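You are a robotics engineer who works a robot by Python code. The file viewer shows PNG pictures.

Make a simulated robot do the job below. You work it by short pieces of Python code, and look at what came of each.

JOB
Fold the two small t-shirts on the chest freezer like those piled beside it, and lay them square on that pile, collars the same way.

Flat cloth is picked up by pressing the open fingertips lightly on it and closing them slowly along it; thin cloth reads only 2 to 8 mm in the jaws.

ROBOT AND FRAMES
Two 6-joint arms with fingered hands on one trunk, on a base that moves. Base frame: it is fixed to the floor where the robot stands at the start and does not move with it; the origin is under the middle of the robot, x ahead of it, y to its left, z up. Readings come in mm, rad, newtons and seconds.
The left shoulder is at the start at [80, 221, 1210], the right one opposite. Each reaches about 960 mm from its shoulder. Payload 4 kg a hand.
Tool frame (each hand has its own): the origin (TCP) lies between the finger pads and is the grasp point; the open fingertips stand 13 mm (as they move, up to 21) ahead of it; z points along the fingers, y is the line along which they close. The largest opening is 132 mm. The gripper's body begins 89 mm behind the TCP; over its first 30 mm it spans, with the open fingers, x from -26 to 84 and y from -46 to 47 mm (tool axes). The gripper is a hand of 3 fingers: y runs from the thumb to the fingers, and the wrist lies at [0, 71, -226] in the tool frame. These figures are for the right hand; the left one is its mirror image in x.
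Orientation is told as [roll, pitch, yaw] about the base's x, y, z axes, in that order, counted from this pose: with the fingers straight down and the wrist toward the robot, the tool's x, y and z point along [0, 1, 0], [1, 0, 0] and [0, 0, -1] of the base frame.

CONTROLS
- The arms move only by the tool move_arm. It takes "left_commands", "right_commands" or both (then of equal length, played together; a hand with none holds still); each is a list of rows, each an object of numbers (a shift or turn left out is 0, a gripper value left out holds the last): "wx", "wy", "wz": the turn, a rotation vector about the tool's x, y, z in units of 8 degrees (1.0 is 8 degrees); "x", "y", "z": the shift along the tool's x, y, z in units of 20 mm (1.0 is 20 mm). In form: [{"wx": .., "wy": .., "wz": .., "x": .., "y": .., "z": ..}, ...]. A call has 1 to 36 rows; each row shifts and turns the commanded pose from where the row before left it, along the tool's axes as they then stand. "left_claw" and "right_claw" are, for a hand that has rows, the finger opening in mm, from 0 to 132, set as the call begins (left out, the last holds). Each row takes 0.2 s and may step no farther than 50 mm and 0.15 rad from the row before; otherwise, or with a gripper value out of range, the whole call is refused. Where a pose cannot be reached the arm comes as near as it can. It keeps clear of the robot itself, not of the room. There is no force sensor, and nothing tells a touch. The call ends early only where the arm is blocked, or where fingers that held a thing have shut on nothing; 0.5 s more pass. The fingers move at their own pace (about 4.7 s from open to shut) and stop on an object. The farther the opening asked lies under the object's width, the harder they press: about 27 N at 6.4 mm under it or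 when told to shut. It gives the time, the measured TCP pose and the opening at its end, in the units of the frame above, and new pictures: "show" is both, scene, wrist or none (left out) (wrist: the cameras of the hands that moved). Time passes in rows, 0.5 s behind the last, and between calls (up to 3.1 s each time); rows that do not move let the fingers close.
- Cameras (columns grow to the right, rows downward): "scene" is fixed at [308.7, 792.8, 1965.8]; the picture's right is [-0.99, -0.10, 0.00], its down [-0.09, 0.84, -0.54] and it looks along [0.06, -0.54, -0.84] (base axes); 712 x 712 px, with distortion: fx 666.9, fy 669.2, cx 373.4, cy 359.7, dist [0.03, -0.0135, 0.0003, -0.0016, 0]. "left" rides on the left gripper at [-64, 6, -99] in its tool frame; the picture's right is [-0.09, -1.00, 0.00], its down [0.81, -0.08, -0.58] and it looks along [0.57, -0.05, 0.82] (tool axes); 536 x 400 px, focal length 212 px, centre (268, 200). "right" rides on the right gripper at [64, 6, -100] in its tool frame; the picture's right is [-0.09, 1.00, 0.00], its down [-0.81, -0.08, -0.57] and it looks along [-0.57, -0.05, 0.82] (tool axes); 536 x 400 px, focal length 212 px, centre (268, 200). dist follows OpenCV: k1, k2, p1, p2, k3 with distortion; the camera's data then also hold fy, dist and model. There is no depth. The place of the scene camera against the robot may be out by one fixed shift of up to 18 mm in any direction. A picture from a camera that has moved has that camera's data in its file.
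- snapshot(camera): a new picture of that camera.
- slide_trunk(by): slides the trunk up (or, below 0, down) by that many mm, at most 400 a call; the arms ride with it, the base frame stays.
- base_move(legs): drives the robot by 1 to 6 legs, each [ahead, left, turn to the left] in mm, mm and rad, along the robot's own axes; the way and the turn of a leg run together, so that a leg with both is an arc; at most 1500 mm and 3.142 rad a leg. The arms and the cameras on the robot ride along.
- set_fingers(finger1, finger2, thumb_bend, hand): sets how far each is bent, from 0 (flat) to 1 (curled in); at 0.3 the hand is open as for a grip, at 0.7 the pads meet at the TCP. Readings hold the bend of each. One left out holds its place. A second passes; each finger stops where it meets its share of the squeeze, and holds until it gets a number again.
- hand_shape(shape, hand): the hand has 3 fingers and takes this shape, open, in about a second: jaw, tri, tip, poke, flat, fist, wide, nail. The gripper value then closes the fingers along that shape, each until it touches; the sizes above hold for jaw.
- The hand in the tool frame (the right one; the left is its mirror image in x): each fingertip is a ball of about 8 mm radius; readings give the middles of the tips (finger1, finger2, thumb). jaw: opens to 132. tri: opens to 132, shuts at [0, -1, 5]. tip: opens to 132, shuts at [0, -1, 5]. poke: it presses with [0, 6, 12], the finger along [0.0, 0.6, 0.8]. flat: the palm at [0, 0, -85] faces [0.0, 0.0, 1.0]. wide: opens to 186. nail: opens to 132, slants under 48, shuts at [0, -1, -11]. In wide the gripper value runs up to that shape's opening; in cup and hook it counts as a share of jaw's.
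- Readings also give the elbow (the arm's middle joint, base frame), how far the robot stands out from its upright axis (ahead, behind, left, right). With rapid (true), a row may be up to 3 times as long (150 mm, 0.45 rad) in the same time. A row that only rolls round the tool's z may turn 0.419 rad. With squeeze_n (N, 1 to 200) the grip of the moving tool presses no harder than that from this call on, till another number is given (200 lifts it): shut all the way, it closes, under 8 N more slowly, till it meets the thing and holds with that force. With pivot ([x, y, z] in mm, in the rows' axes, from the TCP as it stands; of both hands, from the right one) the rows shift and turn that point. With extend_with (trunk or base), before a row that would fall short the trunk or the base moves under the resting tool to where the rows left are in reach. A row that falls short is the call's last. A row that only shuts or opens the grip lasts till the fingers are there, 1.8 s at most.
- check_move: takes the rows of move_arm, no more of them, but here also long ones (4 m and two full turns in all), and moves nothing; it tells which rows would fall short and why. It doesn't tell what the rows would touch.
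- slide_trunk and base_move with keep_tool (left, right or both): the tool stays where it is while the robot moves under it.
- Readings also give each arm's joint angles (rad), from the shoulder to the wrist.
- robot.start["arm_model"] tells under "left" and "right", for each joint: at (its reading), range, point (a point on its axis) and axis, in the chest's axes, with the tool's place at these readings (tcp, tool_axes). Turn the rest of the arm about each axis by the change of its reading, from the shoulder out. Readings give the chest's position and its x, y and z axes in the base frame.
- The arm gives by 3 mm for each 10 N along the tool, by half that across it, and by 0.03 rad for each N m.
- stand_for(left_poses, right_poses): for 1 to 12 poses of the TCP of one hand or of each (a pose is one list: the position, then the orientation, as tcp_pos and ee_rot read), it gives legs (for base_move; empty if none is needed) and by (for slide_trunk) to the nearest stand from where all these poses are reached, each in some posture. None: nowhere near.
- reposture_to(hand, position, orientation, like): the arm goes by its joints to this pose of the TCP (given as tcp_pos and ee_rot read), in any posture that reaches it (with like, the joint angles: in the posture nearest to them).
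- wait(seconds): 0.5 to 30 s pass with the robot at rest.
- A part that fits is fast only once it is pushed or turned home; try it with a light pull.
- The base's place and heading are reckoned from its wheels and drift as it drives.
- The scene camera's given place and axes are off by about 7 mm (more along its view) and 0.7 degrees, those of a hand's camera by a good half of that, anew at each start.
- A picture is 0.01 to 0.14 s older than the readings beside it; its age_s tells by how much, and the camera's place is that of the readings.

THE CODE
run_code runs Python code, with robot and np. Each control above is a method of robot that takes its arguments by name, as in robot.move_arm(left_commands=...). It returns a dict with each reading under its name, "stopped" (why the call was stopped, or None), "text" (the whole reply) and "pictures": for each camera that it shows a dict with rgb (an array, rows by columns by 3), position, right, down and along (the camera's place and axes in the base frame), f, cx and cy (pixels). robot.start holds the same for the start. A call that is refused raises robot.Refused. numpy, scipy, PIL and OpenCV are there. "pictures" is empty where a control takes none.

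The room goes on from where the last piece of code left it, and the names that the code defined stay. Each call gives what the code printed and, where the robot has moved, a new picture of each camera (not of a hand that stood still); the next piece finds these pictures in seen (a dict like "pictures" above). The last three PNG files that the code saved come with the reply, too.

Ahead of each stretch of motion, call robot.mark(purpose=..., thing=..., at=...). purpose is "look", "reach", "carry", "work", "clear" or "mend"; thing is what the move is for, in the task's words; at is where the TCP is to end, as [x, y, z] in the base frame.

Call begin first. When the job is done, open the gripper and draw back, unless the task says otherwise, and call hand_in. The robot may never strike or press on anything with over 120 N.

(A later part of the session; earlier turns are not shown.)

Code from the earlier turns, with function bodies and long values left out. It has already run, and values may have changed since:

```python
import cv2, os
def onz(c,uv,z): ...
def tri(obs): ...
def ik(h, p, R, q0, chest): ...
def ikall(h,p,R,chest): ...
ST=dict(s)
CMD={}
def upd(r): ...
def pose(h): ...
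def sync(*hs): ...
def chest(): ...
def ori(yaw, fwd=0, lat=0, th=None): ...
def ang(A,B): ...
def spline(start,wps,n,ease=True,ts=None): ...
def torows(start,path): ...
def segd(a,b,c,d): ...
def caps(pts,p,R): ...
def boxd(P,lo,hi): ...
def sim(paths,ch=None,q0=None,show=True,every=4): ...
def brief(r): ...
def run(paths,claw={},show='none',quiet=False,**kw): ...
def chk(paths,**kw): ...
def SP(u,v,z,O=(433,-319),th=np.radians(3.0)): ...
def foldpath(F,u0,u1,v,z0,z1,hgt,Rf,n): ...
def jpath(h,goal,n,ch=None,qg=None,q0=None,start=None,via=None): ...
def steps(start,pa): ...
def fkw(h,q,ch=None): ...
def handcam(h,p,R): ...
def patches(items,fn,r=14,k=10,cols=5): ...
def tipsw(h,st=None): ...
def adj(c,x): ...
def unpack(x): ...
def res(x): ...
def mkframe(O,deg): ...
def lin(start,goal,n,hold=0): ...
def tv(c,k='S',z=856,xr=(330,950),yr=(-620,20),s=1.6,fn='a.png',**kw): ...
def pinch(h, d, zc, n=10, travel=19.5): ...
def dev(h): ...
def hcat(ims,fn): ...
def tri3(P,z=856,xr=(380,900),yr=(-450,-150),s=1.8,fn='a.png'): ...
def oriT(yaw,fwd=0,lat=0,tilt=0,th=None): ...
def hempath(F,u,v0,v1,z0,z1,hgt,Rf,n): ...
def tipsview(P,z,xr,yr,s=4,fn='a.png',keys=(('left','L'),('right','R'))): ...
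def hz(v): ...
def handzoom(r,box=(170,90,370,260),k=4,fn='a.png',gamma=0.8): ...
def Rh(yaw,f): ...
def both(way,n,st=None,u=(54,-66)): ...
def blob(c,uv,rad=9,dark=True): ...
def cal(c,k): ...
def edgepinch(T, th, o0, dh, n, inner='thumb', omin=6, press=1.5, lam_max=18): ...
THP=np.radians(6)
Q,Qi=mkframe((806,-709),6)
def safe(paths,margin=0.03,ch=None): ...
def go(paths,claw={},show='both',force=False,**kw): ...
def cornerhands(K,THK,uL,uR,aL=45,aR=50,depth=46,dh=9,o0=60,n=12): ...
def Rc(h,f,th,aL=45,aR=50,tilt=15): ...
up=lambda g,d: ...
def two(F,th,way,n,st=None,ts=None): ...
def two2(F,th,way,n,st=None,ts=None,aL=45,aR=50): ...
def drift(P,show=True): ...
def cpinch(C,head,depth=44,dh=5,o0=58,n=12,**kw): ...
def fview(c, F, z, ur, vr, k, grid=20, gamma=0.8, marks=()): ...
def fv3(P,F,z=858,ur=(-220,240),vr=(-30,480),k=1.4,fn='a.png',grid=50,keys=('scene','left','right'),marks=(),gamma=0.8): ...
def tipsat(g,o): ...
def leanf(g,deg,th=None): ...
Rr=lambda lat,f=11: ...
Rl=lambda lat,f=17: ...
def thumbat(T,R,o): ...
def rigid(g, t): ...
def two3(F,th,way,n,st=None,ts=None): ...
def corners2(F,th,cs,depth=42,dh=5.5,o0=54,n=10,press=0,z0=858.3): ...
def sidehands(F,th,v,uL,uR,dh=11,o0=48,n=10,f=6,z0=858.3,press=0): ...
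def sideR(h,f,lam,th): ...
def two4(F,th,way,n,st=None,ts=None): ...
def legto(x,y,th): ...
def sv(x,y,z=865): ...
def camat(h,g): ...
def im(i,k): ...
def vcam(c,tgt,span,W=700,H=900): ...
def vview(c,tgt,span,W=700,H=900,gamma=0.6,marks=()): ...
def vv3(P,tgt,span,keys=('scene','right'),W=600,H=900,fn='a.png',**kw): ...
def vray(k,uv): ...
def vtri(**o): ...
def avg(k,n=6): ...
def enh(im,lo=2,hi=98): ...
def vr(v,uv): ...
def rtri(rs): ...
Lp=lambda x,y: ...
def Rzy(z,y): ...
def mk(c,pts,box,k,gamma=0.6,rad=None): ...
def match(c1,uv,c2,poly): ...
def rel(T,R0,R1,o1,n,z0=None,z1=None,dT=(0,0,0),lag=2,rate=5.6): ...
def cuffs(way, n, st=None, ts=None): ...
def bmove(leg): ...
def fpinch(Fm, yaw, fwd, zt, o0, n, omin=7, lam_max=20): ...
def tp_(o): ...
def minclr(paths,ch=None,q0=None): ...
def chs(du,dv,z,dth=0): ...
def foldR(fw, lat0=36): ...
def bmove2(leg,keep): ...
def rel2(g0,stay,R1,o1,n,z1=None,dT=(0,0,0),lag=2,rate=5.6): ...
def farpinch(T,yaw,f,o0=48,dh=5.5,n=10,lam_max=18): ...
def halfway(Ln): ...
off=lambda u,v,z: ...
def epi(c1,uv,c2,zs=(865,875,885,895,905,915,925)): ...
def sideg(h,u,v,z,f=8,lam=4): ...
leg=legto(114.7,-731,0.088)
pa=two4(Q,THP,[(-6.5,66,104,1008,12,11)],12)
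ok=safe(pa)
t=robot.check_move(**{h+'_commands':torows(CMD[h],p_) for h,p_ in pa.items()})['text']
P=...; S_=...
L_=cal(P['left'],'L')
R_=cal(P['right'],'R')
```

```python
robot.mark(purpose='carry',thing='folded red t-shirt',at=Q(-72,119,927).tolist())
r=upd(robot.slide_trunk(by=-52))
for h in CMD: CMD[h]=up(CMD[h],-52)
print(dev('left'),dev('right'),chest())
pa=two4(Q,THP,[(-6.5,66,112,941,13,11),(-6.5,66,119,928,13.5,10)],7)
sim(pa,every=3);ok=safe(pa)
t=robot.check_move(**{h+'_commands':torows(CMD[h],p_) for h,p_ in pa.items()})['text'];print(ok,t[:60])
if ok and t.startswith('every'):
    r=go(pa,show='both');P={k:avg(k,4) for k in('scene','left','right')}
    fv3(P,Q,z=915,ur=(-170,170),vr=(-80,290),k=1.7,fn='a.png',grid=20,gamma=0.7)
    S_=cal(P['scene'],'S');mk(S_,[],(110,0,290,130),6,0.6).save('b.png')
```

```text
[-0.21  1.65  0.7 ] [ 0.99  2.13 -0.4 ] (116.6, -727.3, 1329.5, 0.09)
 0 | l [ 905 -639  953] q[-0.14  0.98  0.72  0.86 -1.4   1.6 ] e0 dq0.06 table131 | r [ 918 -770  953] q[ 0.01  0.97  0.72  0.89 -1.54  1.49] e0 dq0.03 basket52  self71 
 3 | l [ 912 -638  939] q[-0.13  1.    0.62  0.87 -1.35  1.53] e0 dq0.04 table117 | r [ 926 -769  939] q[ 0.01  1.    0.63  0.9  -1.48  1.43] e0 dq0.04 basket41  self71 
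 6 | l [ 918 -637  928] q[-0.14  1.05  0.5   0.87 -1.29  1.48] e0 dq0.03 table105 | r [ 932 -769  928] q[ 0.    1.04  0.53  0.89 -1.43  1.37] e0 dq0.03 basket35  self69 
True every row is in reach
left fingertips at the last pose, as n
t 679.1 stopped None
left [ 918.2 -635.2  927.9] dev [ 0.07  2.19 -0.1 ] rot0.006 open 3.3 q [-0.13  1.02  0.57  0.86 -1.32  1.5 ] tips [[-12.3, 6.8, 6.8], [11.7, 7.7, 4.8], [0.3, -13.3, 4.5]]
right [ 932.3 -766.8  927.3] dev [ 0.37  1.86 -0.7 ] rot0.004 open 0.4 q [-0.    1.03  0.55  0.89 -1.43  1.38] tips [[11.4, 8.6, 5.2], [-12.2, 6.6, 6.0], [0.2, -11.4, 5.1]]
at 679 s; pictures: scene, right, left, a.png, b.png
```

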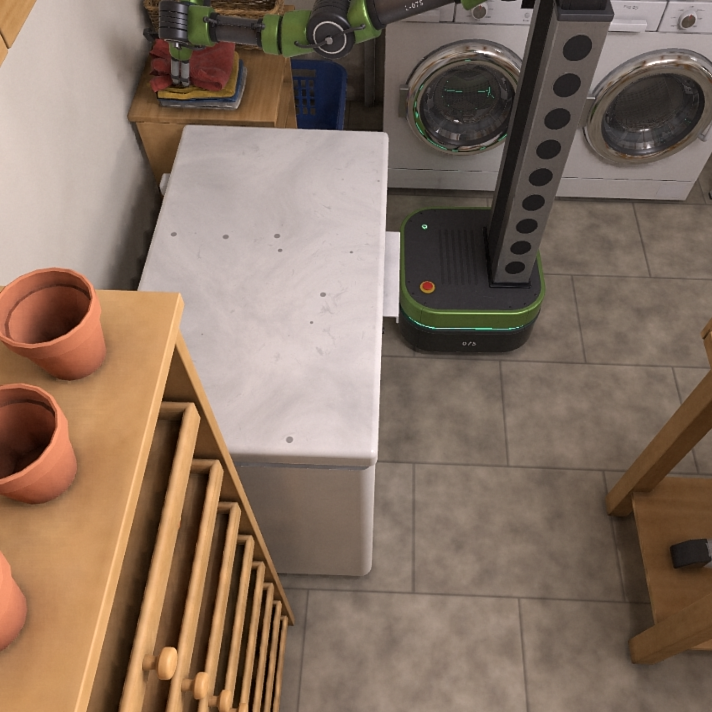

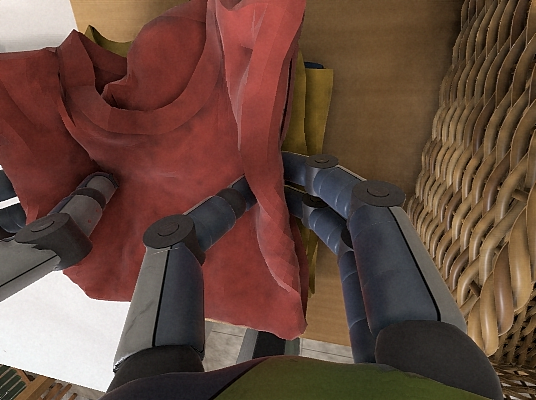

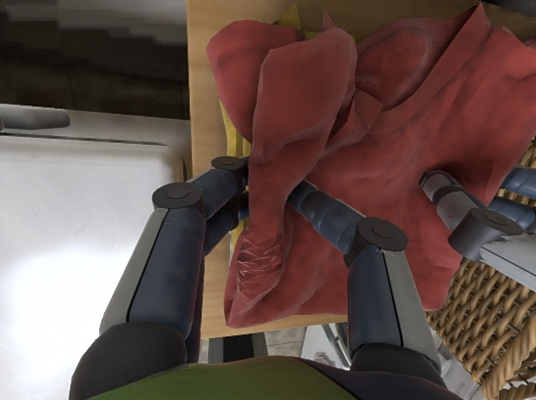

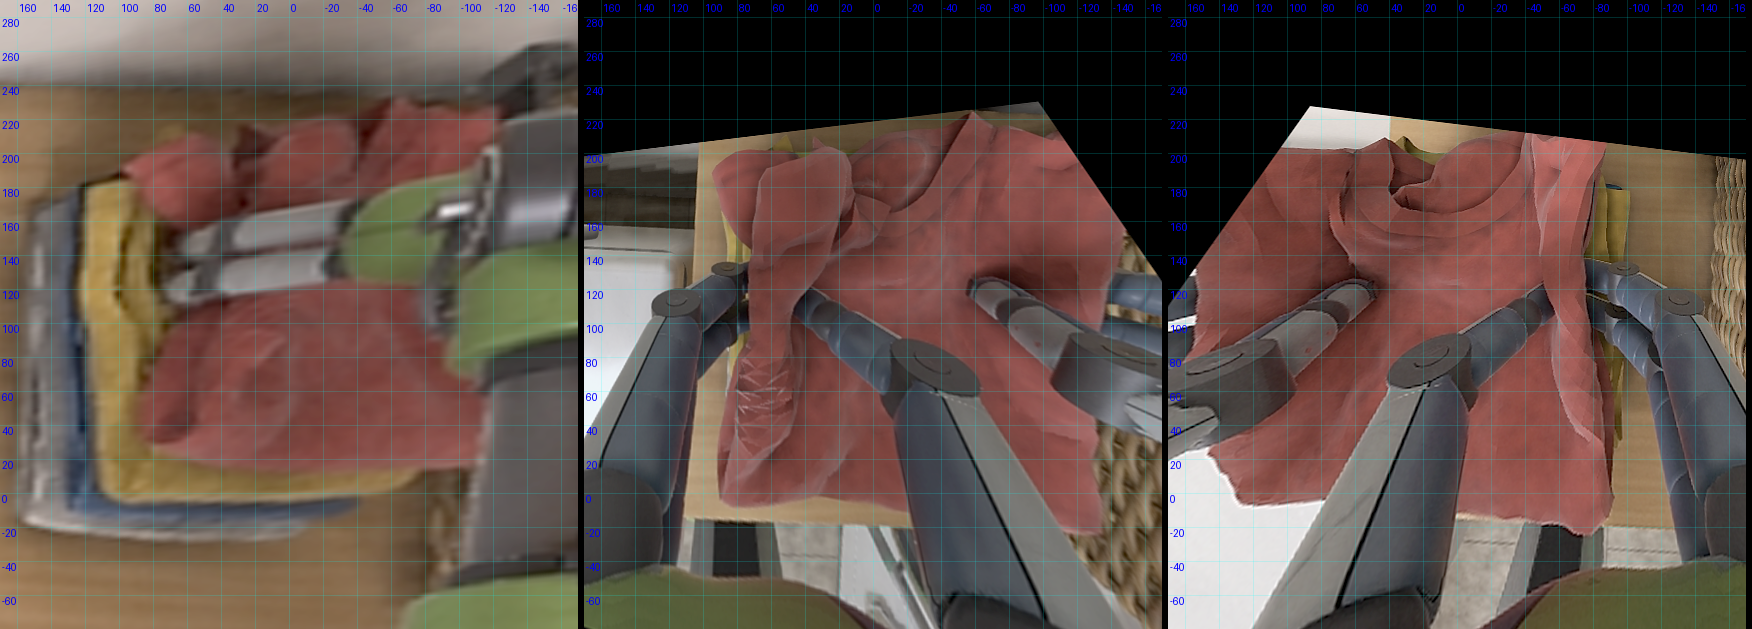

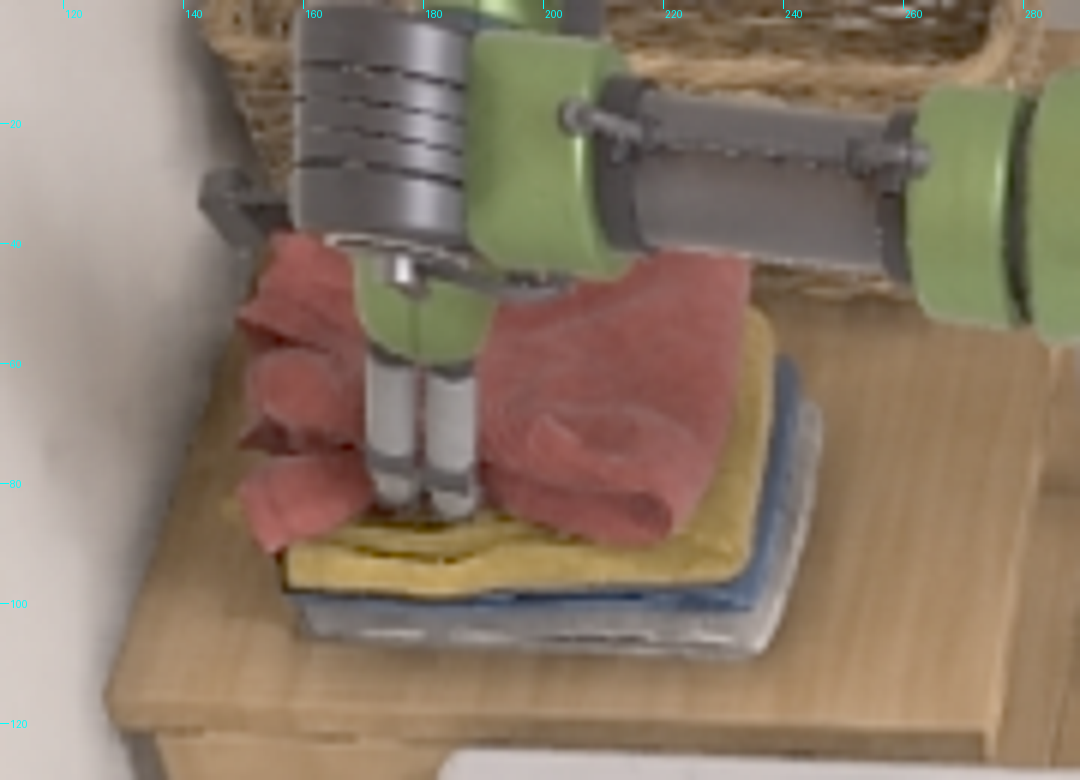

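```python
p1=two4(Q,THP,[(-6.5,68,118,928.5,13.5,6)],4)
p2=two4(Q,THP,[(-6.5,77,117,933,13.5,0),(-6.5,88,116,936,13.5,-6)],7,st={h:v[-1] for h,v in p1.items()})
p3=two4(Q,THP,[(-6.5,88,116,928,13.5,-6)],3,st={h:v[-1] for h,v in p2.items()})
p4=two4(Q,THP,[(-6.5,88,116,958,13.5,-5),(-6.5,80,112,995,13,0)],7,st={h:v[-1] for h,v in p3.items()})
pa={h:p1[h]+p2[h]+p3[h]+p4[h] for h in p1}
sim(pa,every=4);ok=safe(pa)
t=robot.check_move(**{h+'_commands':torows(CMD[h],p_) for h,p_ in pa.items()})['text'];print(ok,t[:60])
R_=cal(P['right'],'R')
print([(z,Qi(onz(R_,(470,235),z)).round(),Qi(onz(R_,(440,100),z)).round()) for z in(850,900,950,970)])
```

```text
0 | l [ 918 -637  928] q[-0.14  1.05  0.51  0.85 -1.29  1.48] e0 dq0.07 table106 | r [ 932 -769  928] q[ 0.    1.03  0.54  0.87 -1.43  1.38] e0 dq0.01 basket36  self69 
 4 | l [ 917 -634  929] q[-0.16  1.04  0.55  0.76 -1.3   1.55] e0 dq0.02 table108 | r [ 931 -772  929] q[-0.02  1.01  0.61  0.79 -1.44  1.44] e0 dq0.02 basket42  self62 
 8 | l [ 914 -621  935] q[-0.19  1.03  0.62  0.6  -1.32  1.64] e0 dq0.04 table114 | r [ 931 -785  935] q[-0.05  0.98  0.7   0.64 -1.46  1.53] e0 dq0.04 basket47  self57 
12 | l [ 913 -616  930] q[-0.2   1.03  0.61  0.55 -1.32  1.66] e0 dq0.01 table109 | r [ 931 -791  930] q[-0.06  0.98  0.71  0.59 -1.45  1.54] e0 dq0.01 basket44  self57 
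16 | l [ 913 -616  956] q[-0.19  1.03  0.69  0.56 -1.38  1.69] e0 dq0.03 table134 | r [ 931 -791  956] q[-0.05  0.98  0.77  0.6  -1.51  1.57] e0 dq0.03 basket60  self61 
20 | l [ 910 -624  995] q[-0.18  1.02  0.79  0.65 -1.47  1.73] e0 dq0.02 wall166 | r [ 926 -783  995] q[-0.03  1.    0.84  0.69 -1.59  1.61] e0 dq0.02 basket92  self64 
True every row is in reach
left fingertips at the last pose, as n
[(850, array([-231.,   51.]), array([-183.,  162.])), (900, array([-195.,   79.]), array([-159.,  161.])), (950, array([-158.,  107.]), array([-135.,  160.])), (970, array([-143.,  119.]), array([-126.,  160.]))]
at 679 s; pictures: scene
```

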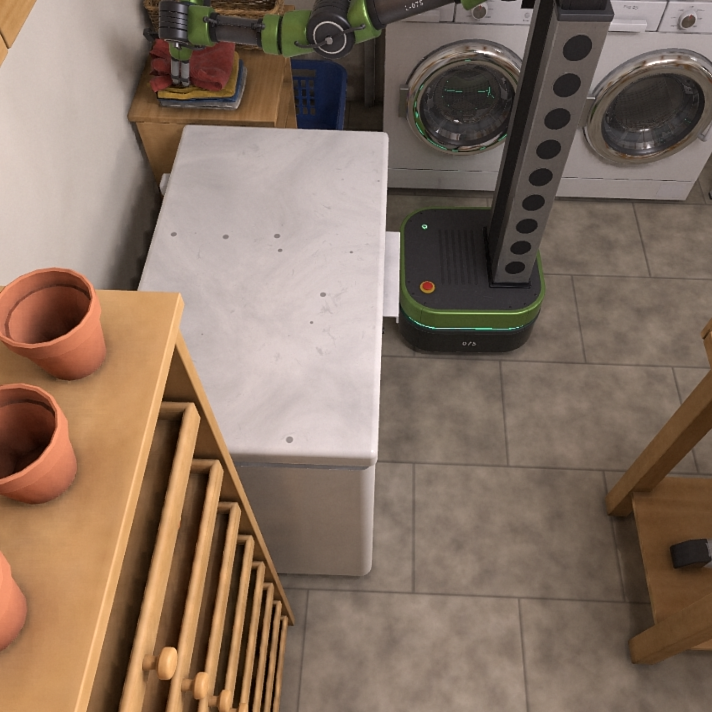

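```python
robot.mark(purpose='clear',thing='folded red t-shirt on the pile',at=pa['right'][-1][0].tolist())
r=go(pa,{'left':22,'right':22},show='both');P={k:avg(k,4) for k in('scene','left','right')}
fv3(P,Q,z=925,ur=(-170,170),vr=(-80,290),k=1.7,fn='a.png',grid=20,gamma=0.7)
S_=cal(P['scene'],'S');mk(S_,[],(110,0,290,130),6,0.6).save('b.png')
```

```text
t 683.9 stopped None
left [ 908.6 -623.6  995.4] dev [-1.1  0.6  0.4] rot0.006 open 23.3 q [-0.17  1.01  0.84  0.65 -1.49  1.75] tips [[-11.9, 17.8, 4.8], [11.7, 19.1, 4.6], [-0.2, -20.4, 2.9]]
right [ 925.1 -780.1  994.1] dev [-1.33  3.22 -0.9 ] rot0.003 open 21.8 q [-0.04  0.99  0.87  0.7  -1.6   1.62] tips [[12.6, 18.7, 5.2], [-12.4, 19.7, 5.4], [-0.9, -17.8, 2.9]]
at 684 s; pictures: scene, right, left, a.png, b.png
```

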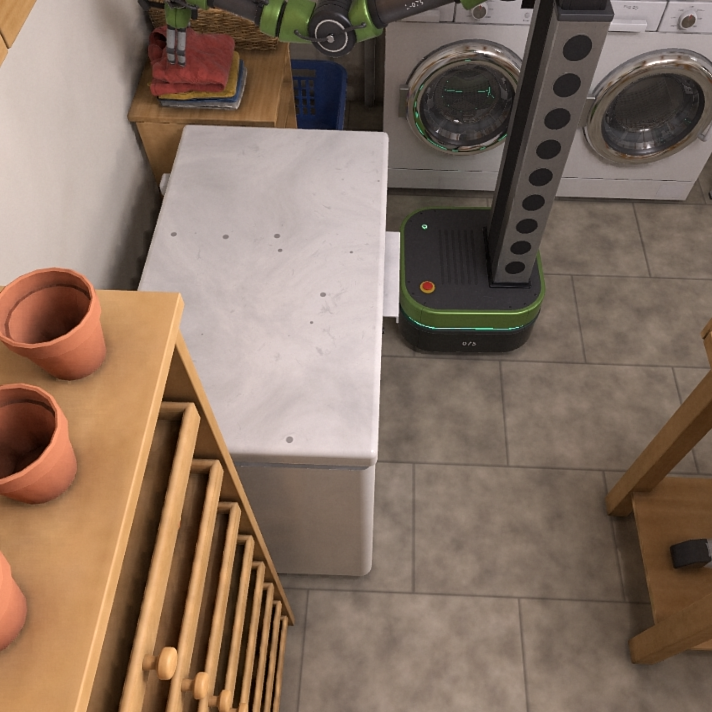

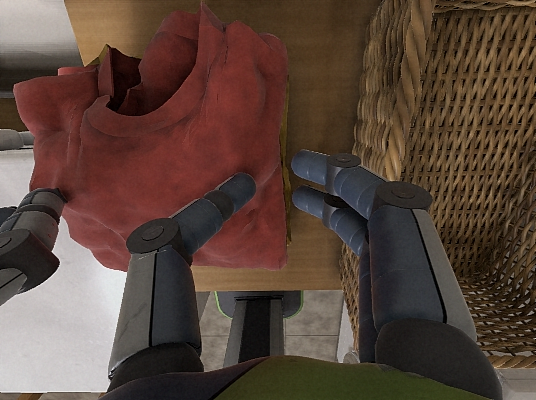

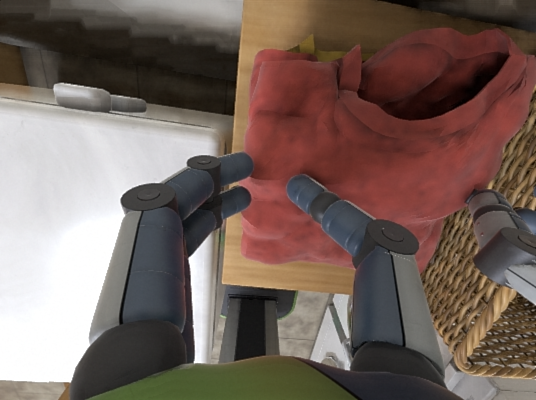

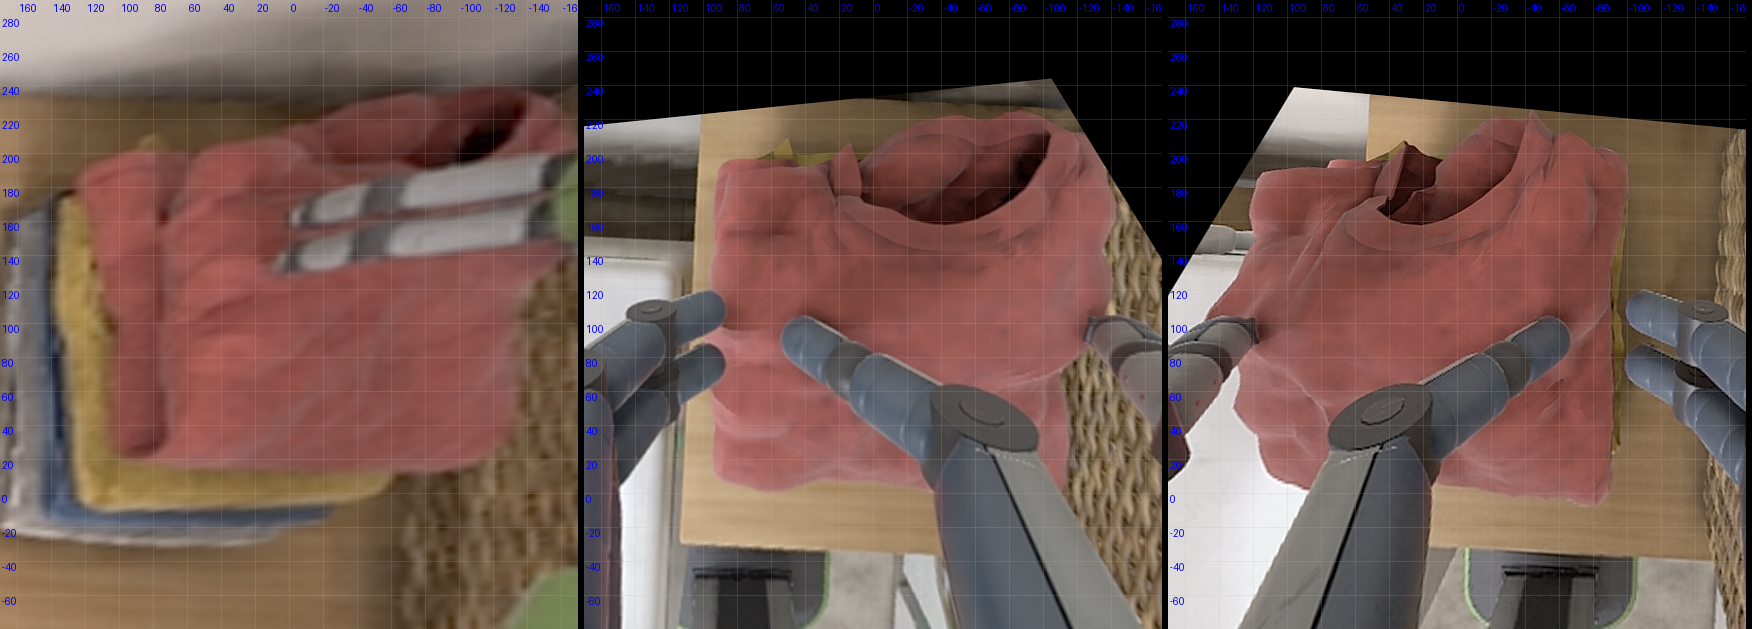

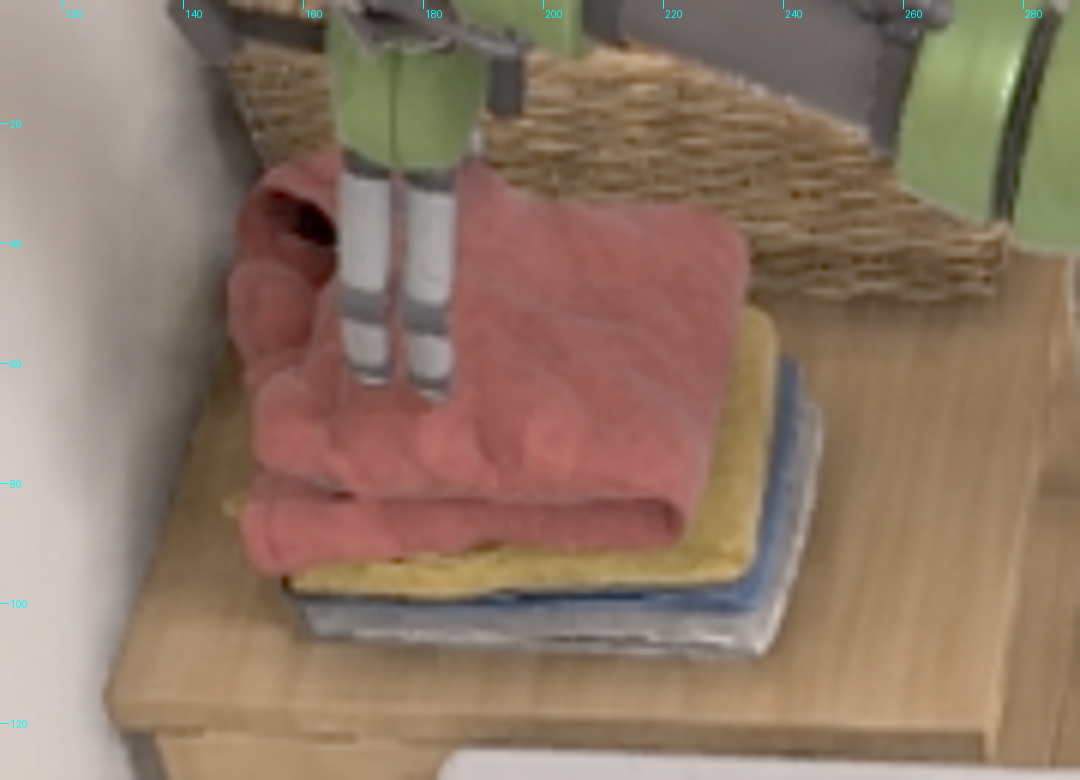

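```python
L_=cal(P['left'],'L');R_=cal(P['right'],'R')
for nm,l,r_ in(('left neck',(357,44),(107,46)),('right neck',(503,29),(202,1)),('front collar',(409,119),(135,115)),('collar kink',(357,90),(108,95)),('hemL',(256,52),(58,68))):
    p_,e=tri([(L_,l),(R_,r_)]);print(nm,Qi(p_).round(),round(p_[2]),np.round(e,1))
hcat([mk(L_,[],(225,10,536,290),3,0.7),mk(R_,[],(0,0,310,290),3,0.55)],'a.png')
# plane sweep for heights
def hmap(c1,c2,F,ur,vr,zs,k=1.0,win=25):
    sc=[]
    for z in zs:
        ims=[np.array(fview(c,F,z,ur,vr,k,10000,1.0)).astype(np.float32)[...,0] for c in(c1,c2)]
        ims=[cv2.GaussianBlur(i,(0,0),1.2)-cv2.GaussianBlur(i,(0,0),6) for i in ims]
        bl=lambda x:cv2.blur(x,(win,win))
        sc.append(bl(ims[0]*ims[1])/np.sqrt(bl(ims[0]**2)*bl(ims[1]**2)+1e-3))
    sc=np.array(sc);return np.array(zs)[sc.argmax(0)],sc.max(0)
H,C=hmap(L_,R_,Q,(-90,90),(10,210),list(range(905,975,2)))
for i in range(10,200,20): print(210-i,' '.join('%3d%s'%(H[i,j],'*' if C[i,j]>0.6 else ' ') for j in range(10,180,20)))
```

```text
left neck [ 21. 201.] 940 [0.1 0.1]
right neck [-53. 209.] 965 [0.4 0.4]
front collar [ -7. 156.] 978 [0.3 0.3]
collar kink [ 20. 171.] 956 [0.7 0.7]
hemL [ 91. 199.] 905 [1.5 1.5]
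200 957  955* 955  973  933  949* 973* 973  969 
180 917  955* 955  915  937  953* 953  961  963 
160 951* 961* 961  973  973* 973* 973  965  945 
140 951  963  961  907  973  973  949  905  911 
120 927  905  905  957  955  907  929  915  961 
100 965  923  923  931  905* 919  925  963  949 
80 965* 967  973  973  973  973  973  961  949 
60 963  963  945  943  965  969  943  909  953 
40 951* 965  917  959  905  905  963  971  953*
20 947* 951  917  957  961* 961  973  945  967
at 684 s; pictures: a.png
```

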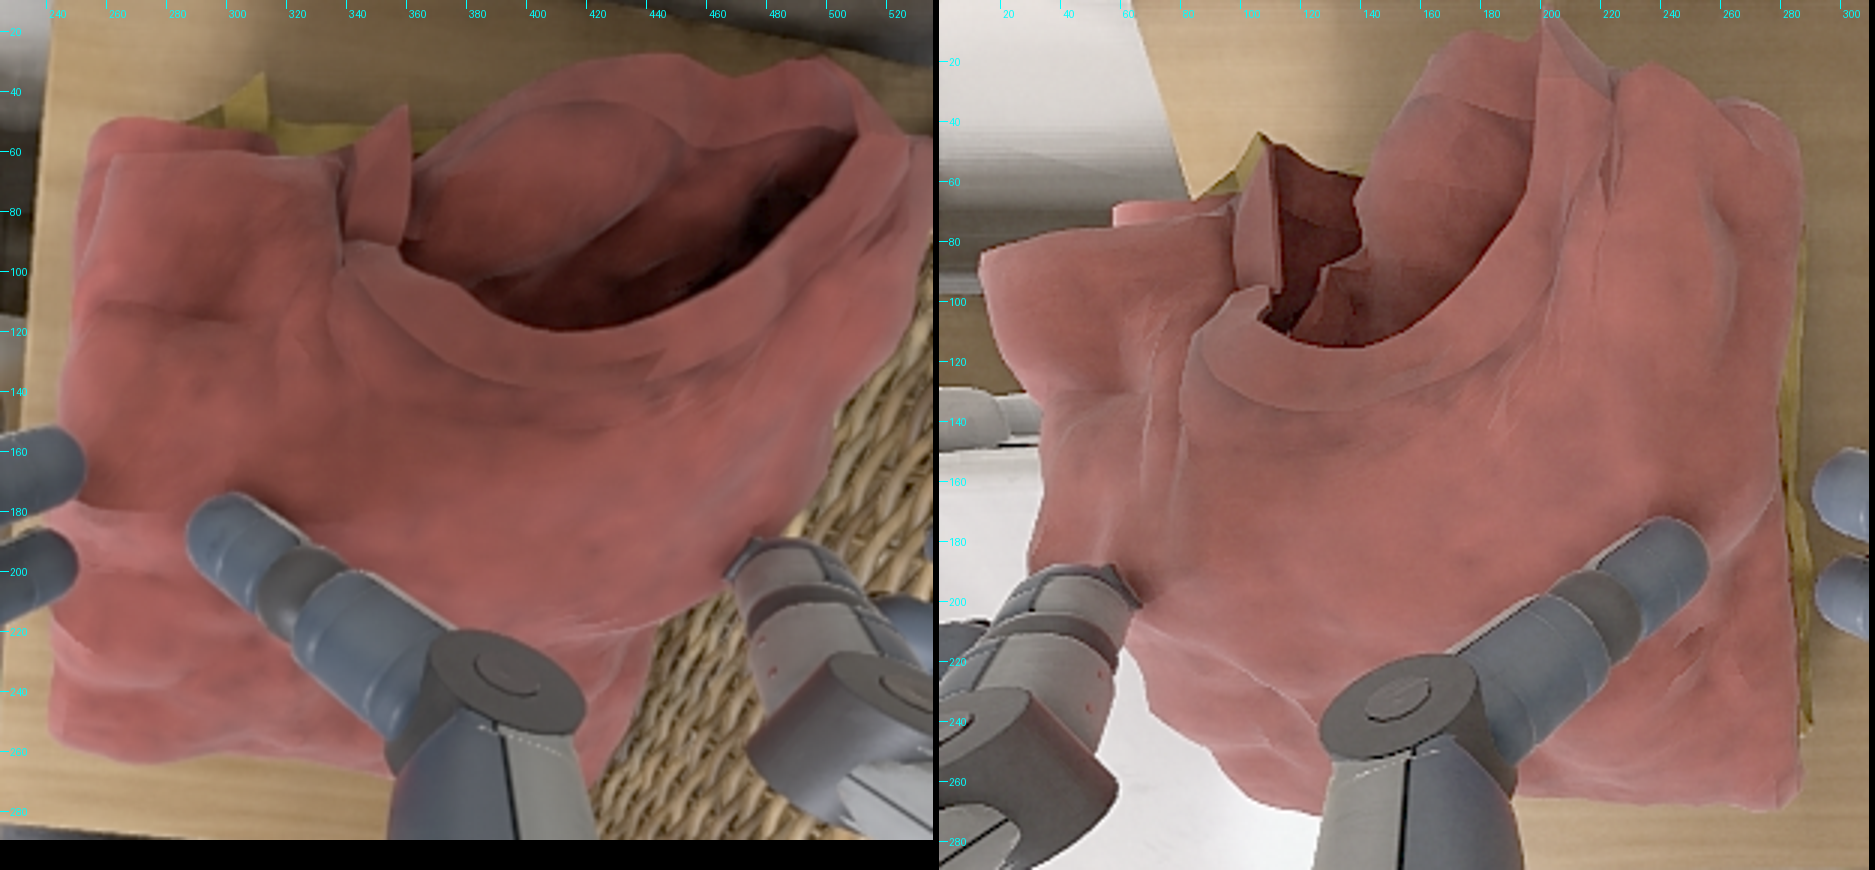

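```python
L_=cal(avg('left',8),'L');R_=cal(avg('right',8),'R')
tl=pose('left')[0]+np.array(ST['left_fingertips'])@pose('left')[1].T;tr=pose('right')[0]+np.array(ST['right_fingertips'])@pose('right')[1].T
print([(Qi(t).round(),t[2].round(1)) for t in(tl[2],tr[2])])
hcat([mk(L_,[tr[2]],(435,155,525,245),9,0.6,8),mk(R_,[tl[2]],(10,155,100,245),9,0.5,8)],'a.png')
hcat([mk(L_,[],(255,140,345,230),9,0.6,8),mk(R_,[],(205,140,295,230),9,0.5,8)],'b.png')
```

```text
[(array([ 54., 112.]), np.float64(992.7)), (array([-65., 111.]), np.float64(991.1))]
at 685 s; pictures: a.png, b.png
```

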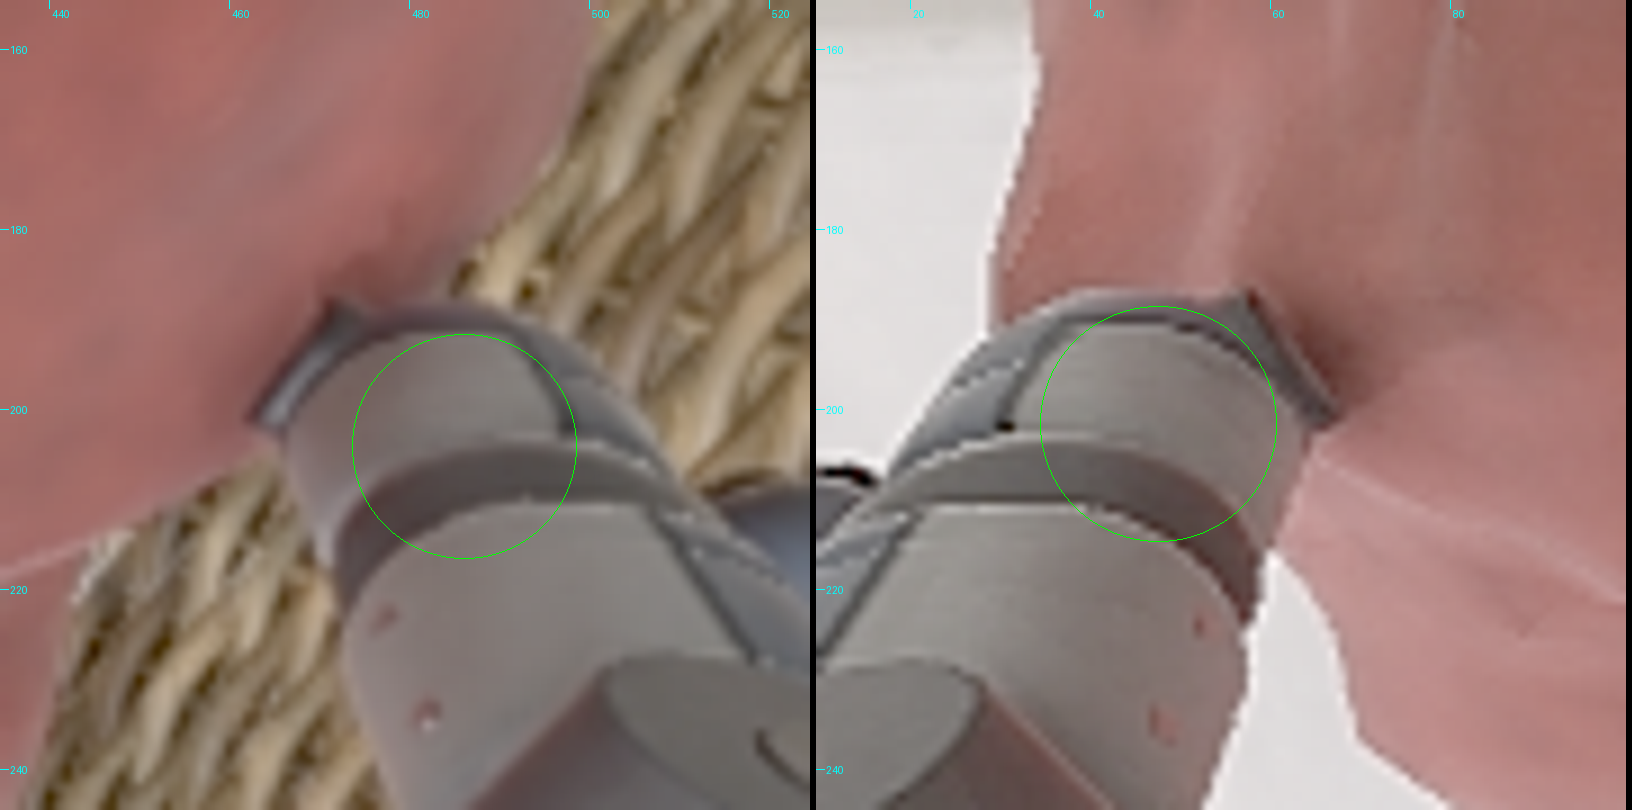

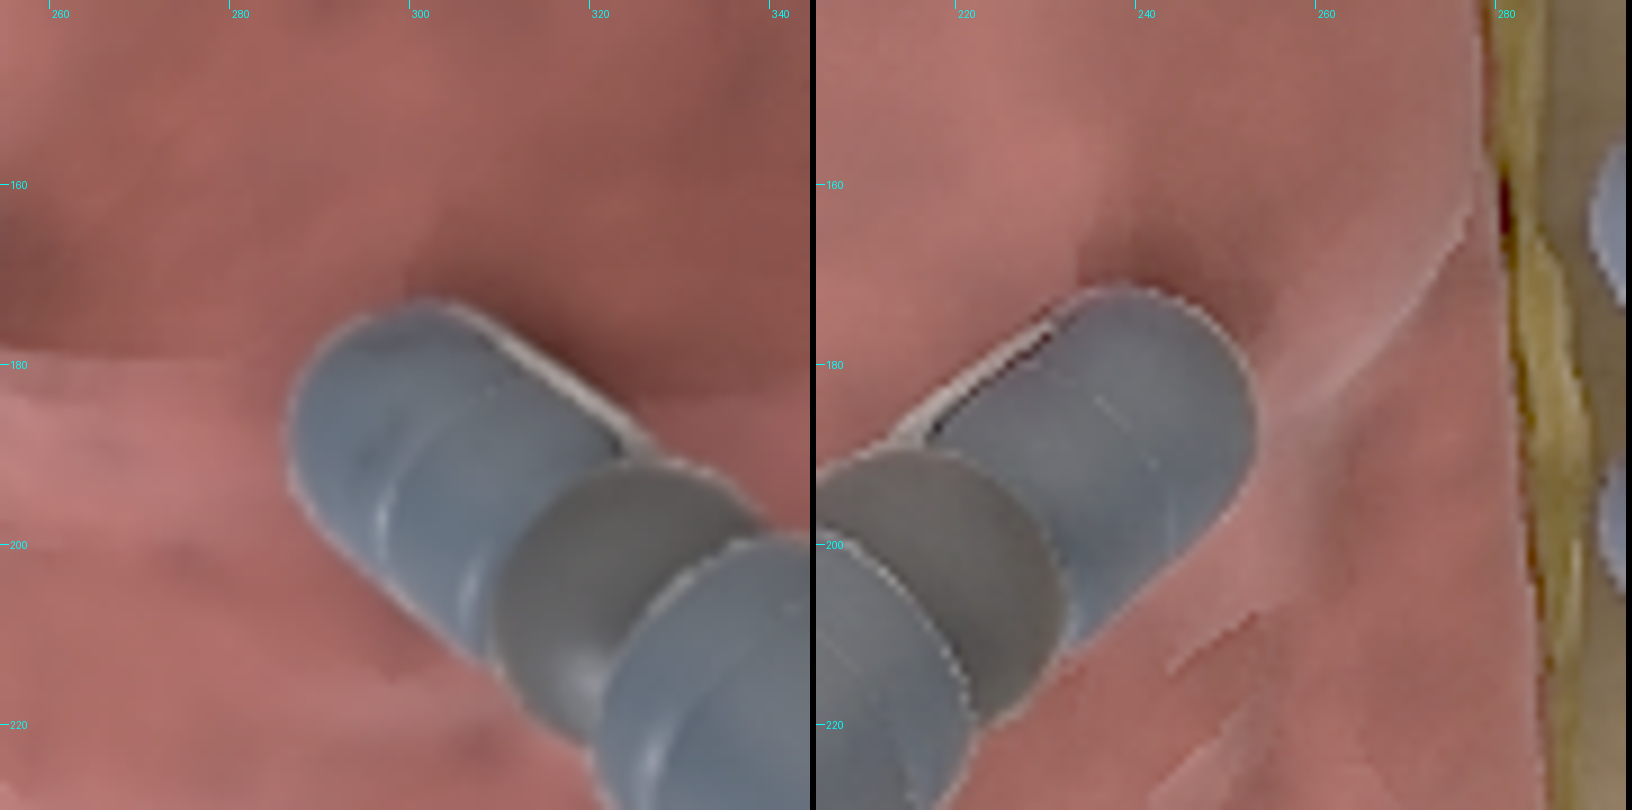

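```python
pa=two4(Q,THP,[(-6.5,86,112,990,13,0)],8)
ok=safe(pa);print(ok)
robot.mark(purpose='mend',thing='top layer of the red t-shirt',at=pa['right'][-1][0].tolist())
r=go(pa,{'left':46,'right':46},show='both');P={k:avg(k,4) for k in('scene','left','right')}
fv3(P,Q,z=930,ur=(-170,170),vr=(-80,290),k=1.7,fn='a.png',grid=20,gamma=0.7)
S_=cal(P['scene'],'S');mk(S_,[],(110,0,290,130),6,0.6).save('b.png')
```

```text
True
t 687.9 stopped None
left [ 907.8 -616.4  989.9] dev [-1.28  1.83 -0.1 ] rot0.004 open 45.5 q [-0.16  1.    0.84  0.65 -1.49  1.74] tips [[-11.7, 30.2, 5.3], [11.9, 30.1, 5.4], [-1.2, -31.7, 3.3]]
right [ 927.5 -787.3  989.2] dev [ 0.44  1.99 -0.8 ] rot0.002 open 46.2 q [-0.03  0.99  0.85  0.7  -1.59  1.61] tips [[12.4, 31.2, 5.7], [-11.2, 31.3, 4.5], [-0.5, -32.3, 3.4]]
at 688 s; pictures: scene, right, left, a.png, b.png
```

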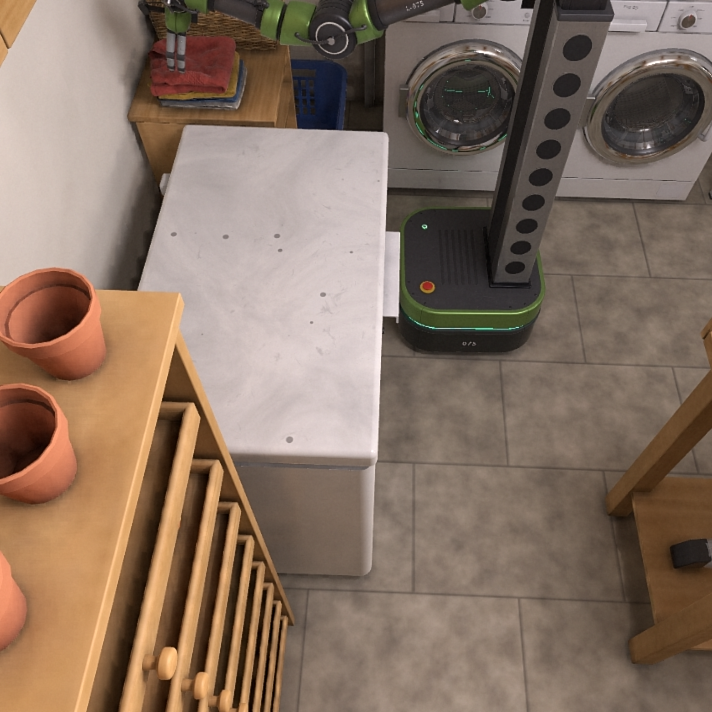

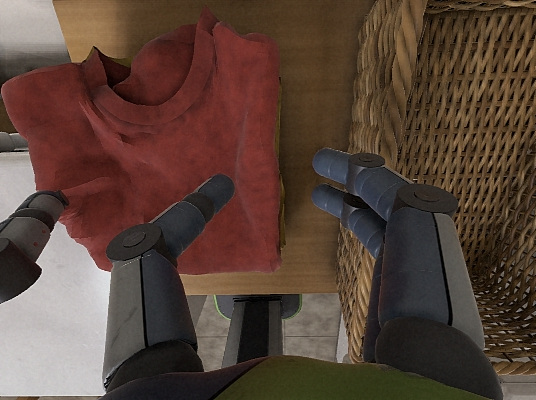

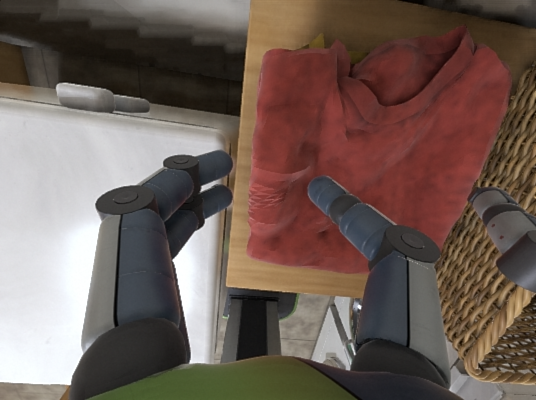

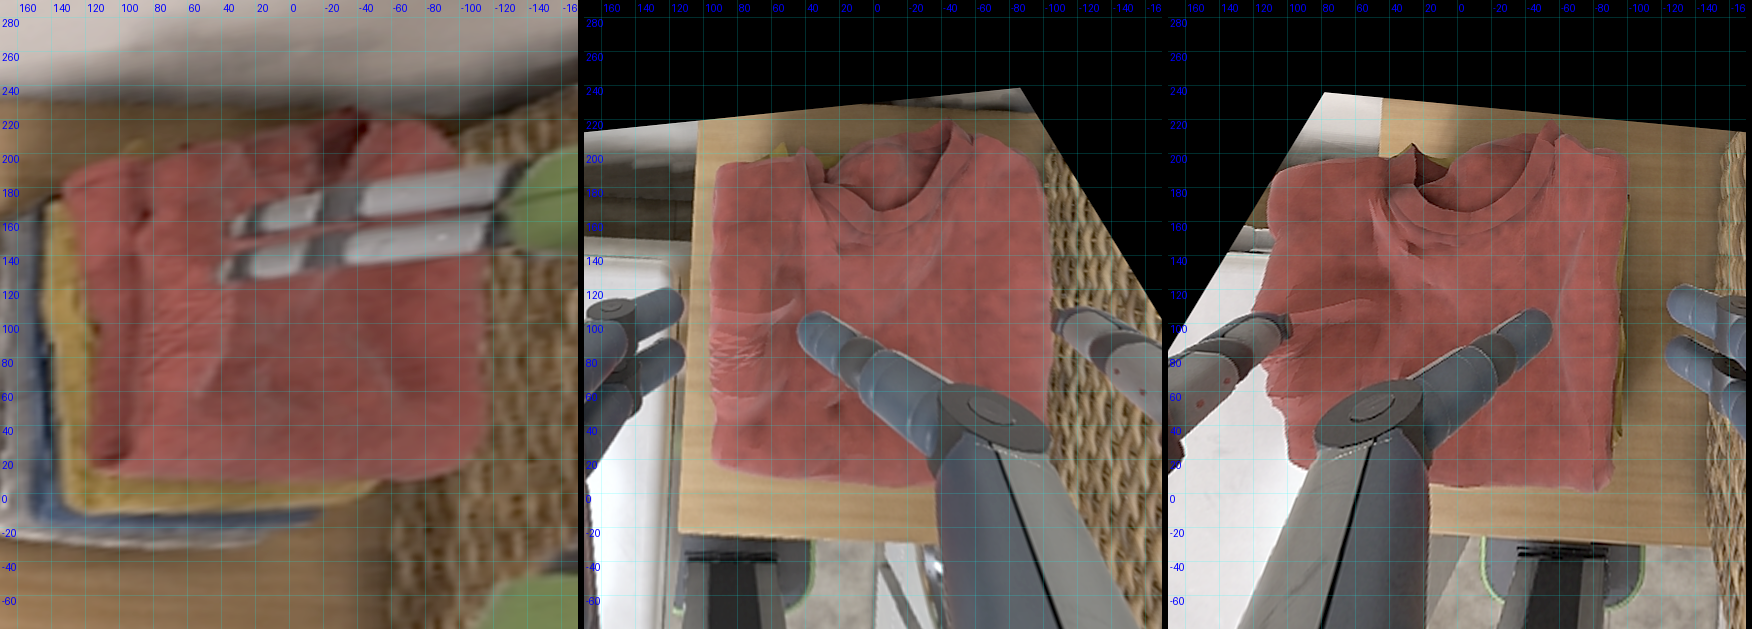

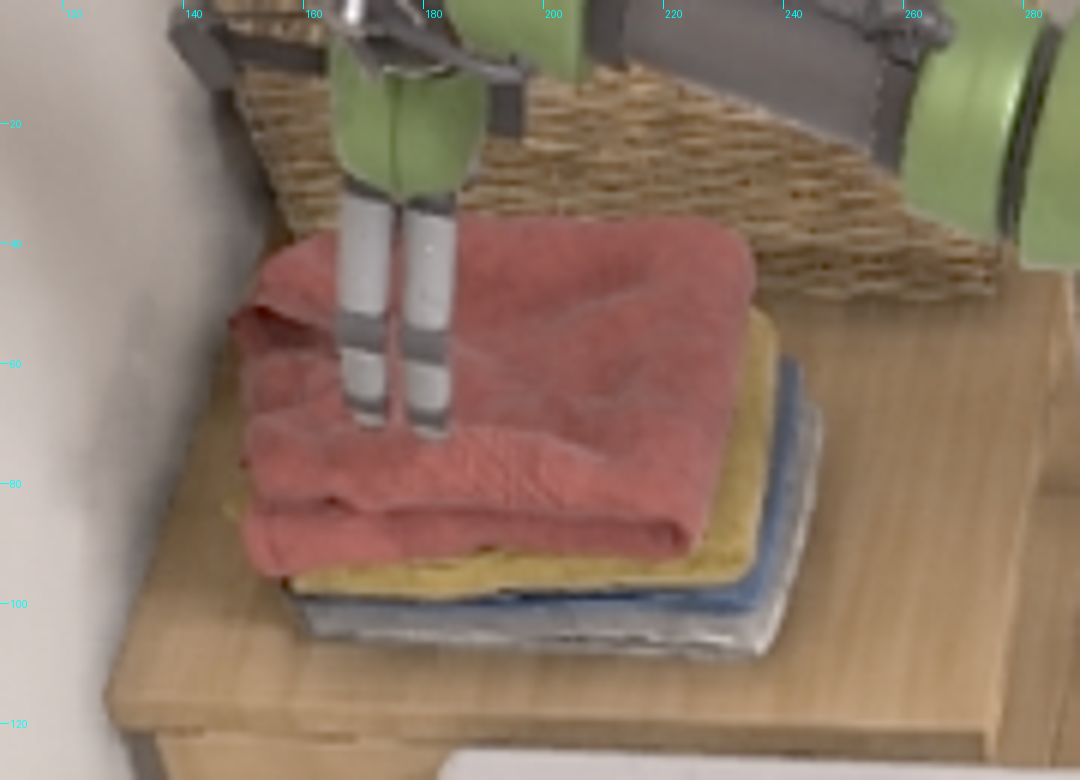

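```python
L_=cal(avg('left',8),'L');R_=cal(avg('right',8),'R')
tl=pose('left')[0]+np.array(ST['left_fingertips'])@pose('left')[1].T
hcat([mk(L_,[],(235,120,385,270),5.6,0.6,8),mk(R_,[tl[2]],(0,120,150,270),5.6,0.5,8)],'a.png')
for nm,l,r_ in(('left neck',(336,39),(94,46)),('right neck',(465,26),(206,6)),('front collar',(386,104),(143,104)),('shoulderL',(263,53),(2,86))):
    p_,e=tri([(L_,l),(R_,r_)]);print(nm,Qi(p_).round(),round(p_[2]),np.round(e,1))
```

```text
left neck [ 38. 210.] 913 [1. 1.]
right neck [-54. 224.] 919 [0. 0.]
front collar [ -1. 166.] 938 [0.1 0.1]
shoulderL [ 92. 187.] 942 [1.2 1.2]
at 688 s; pictures: a.png
```

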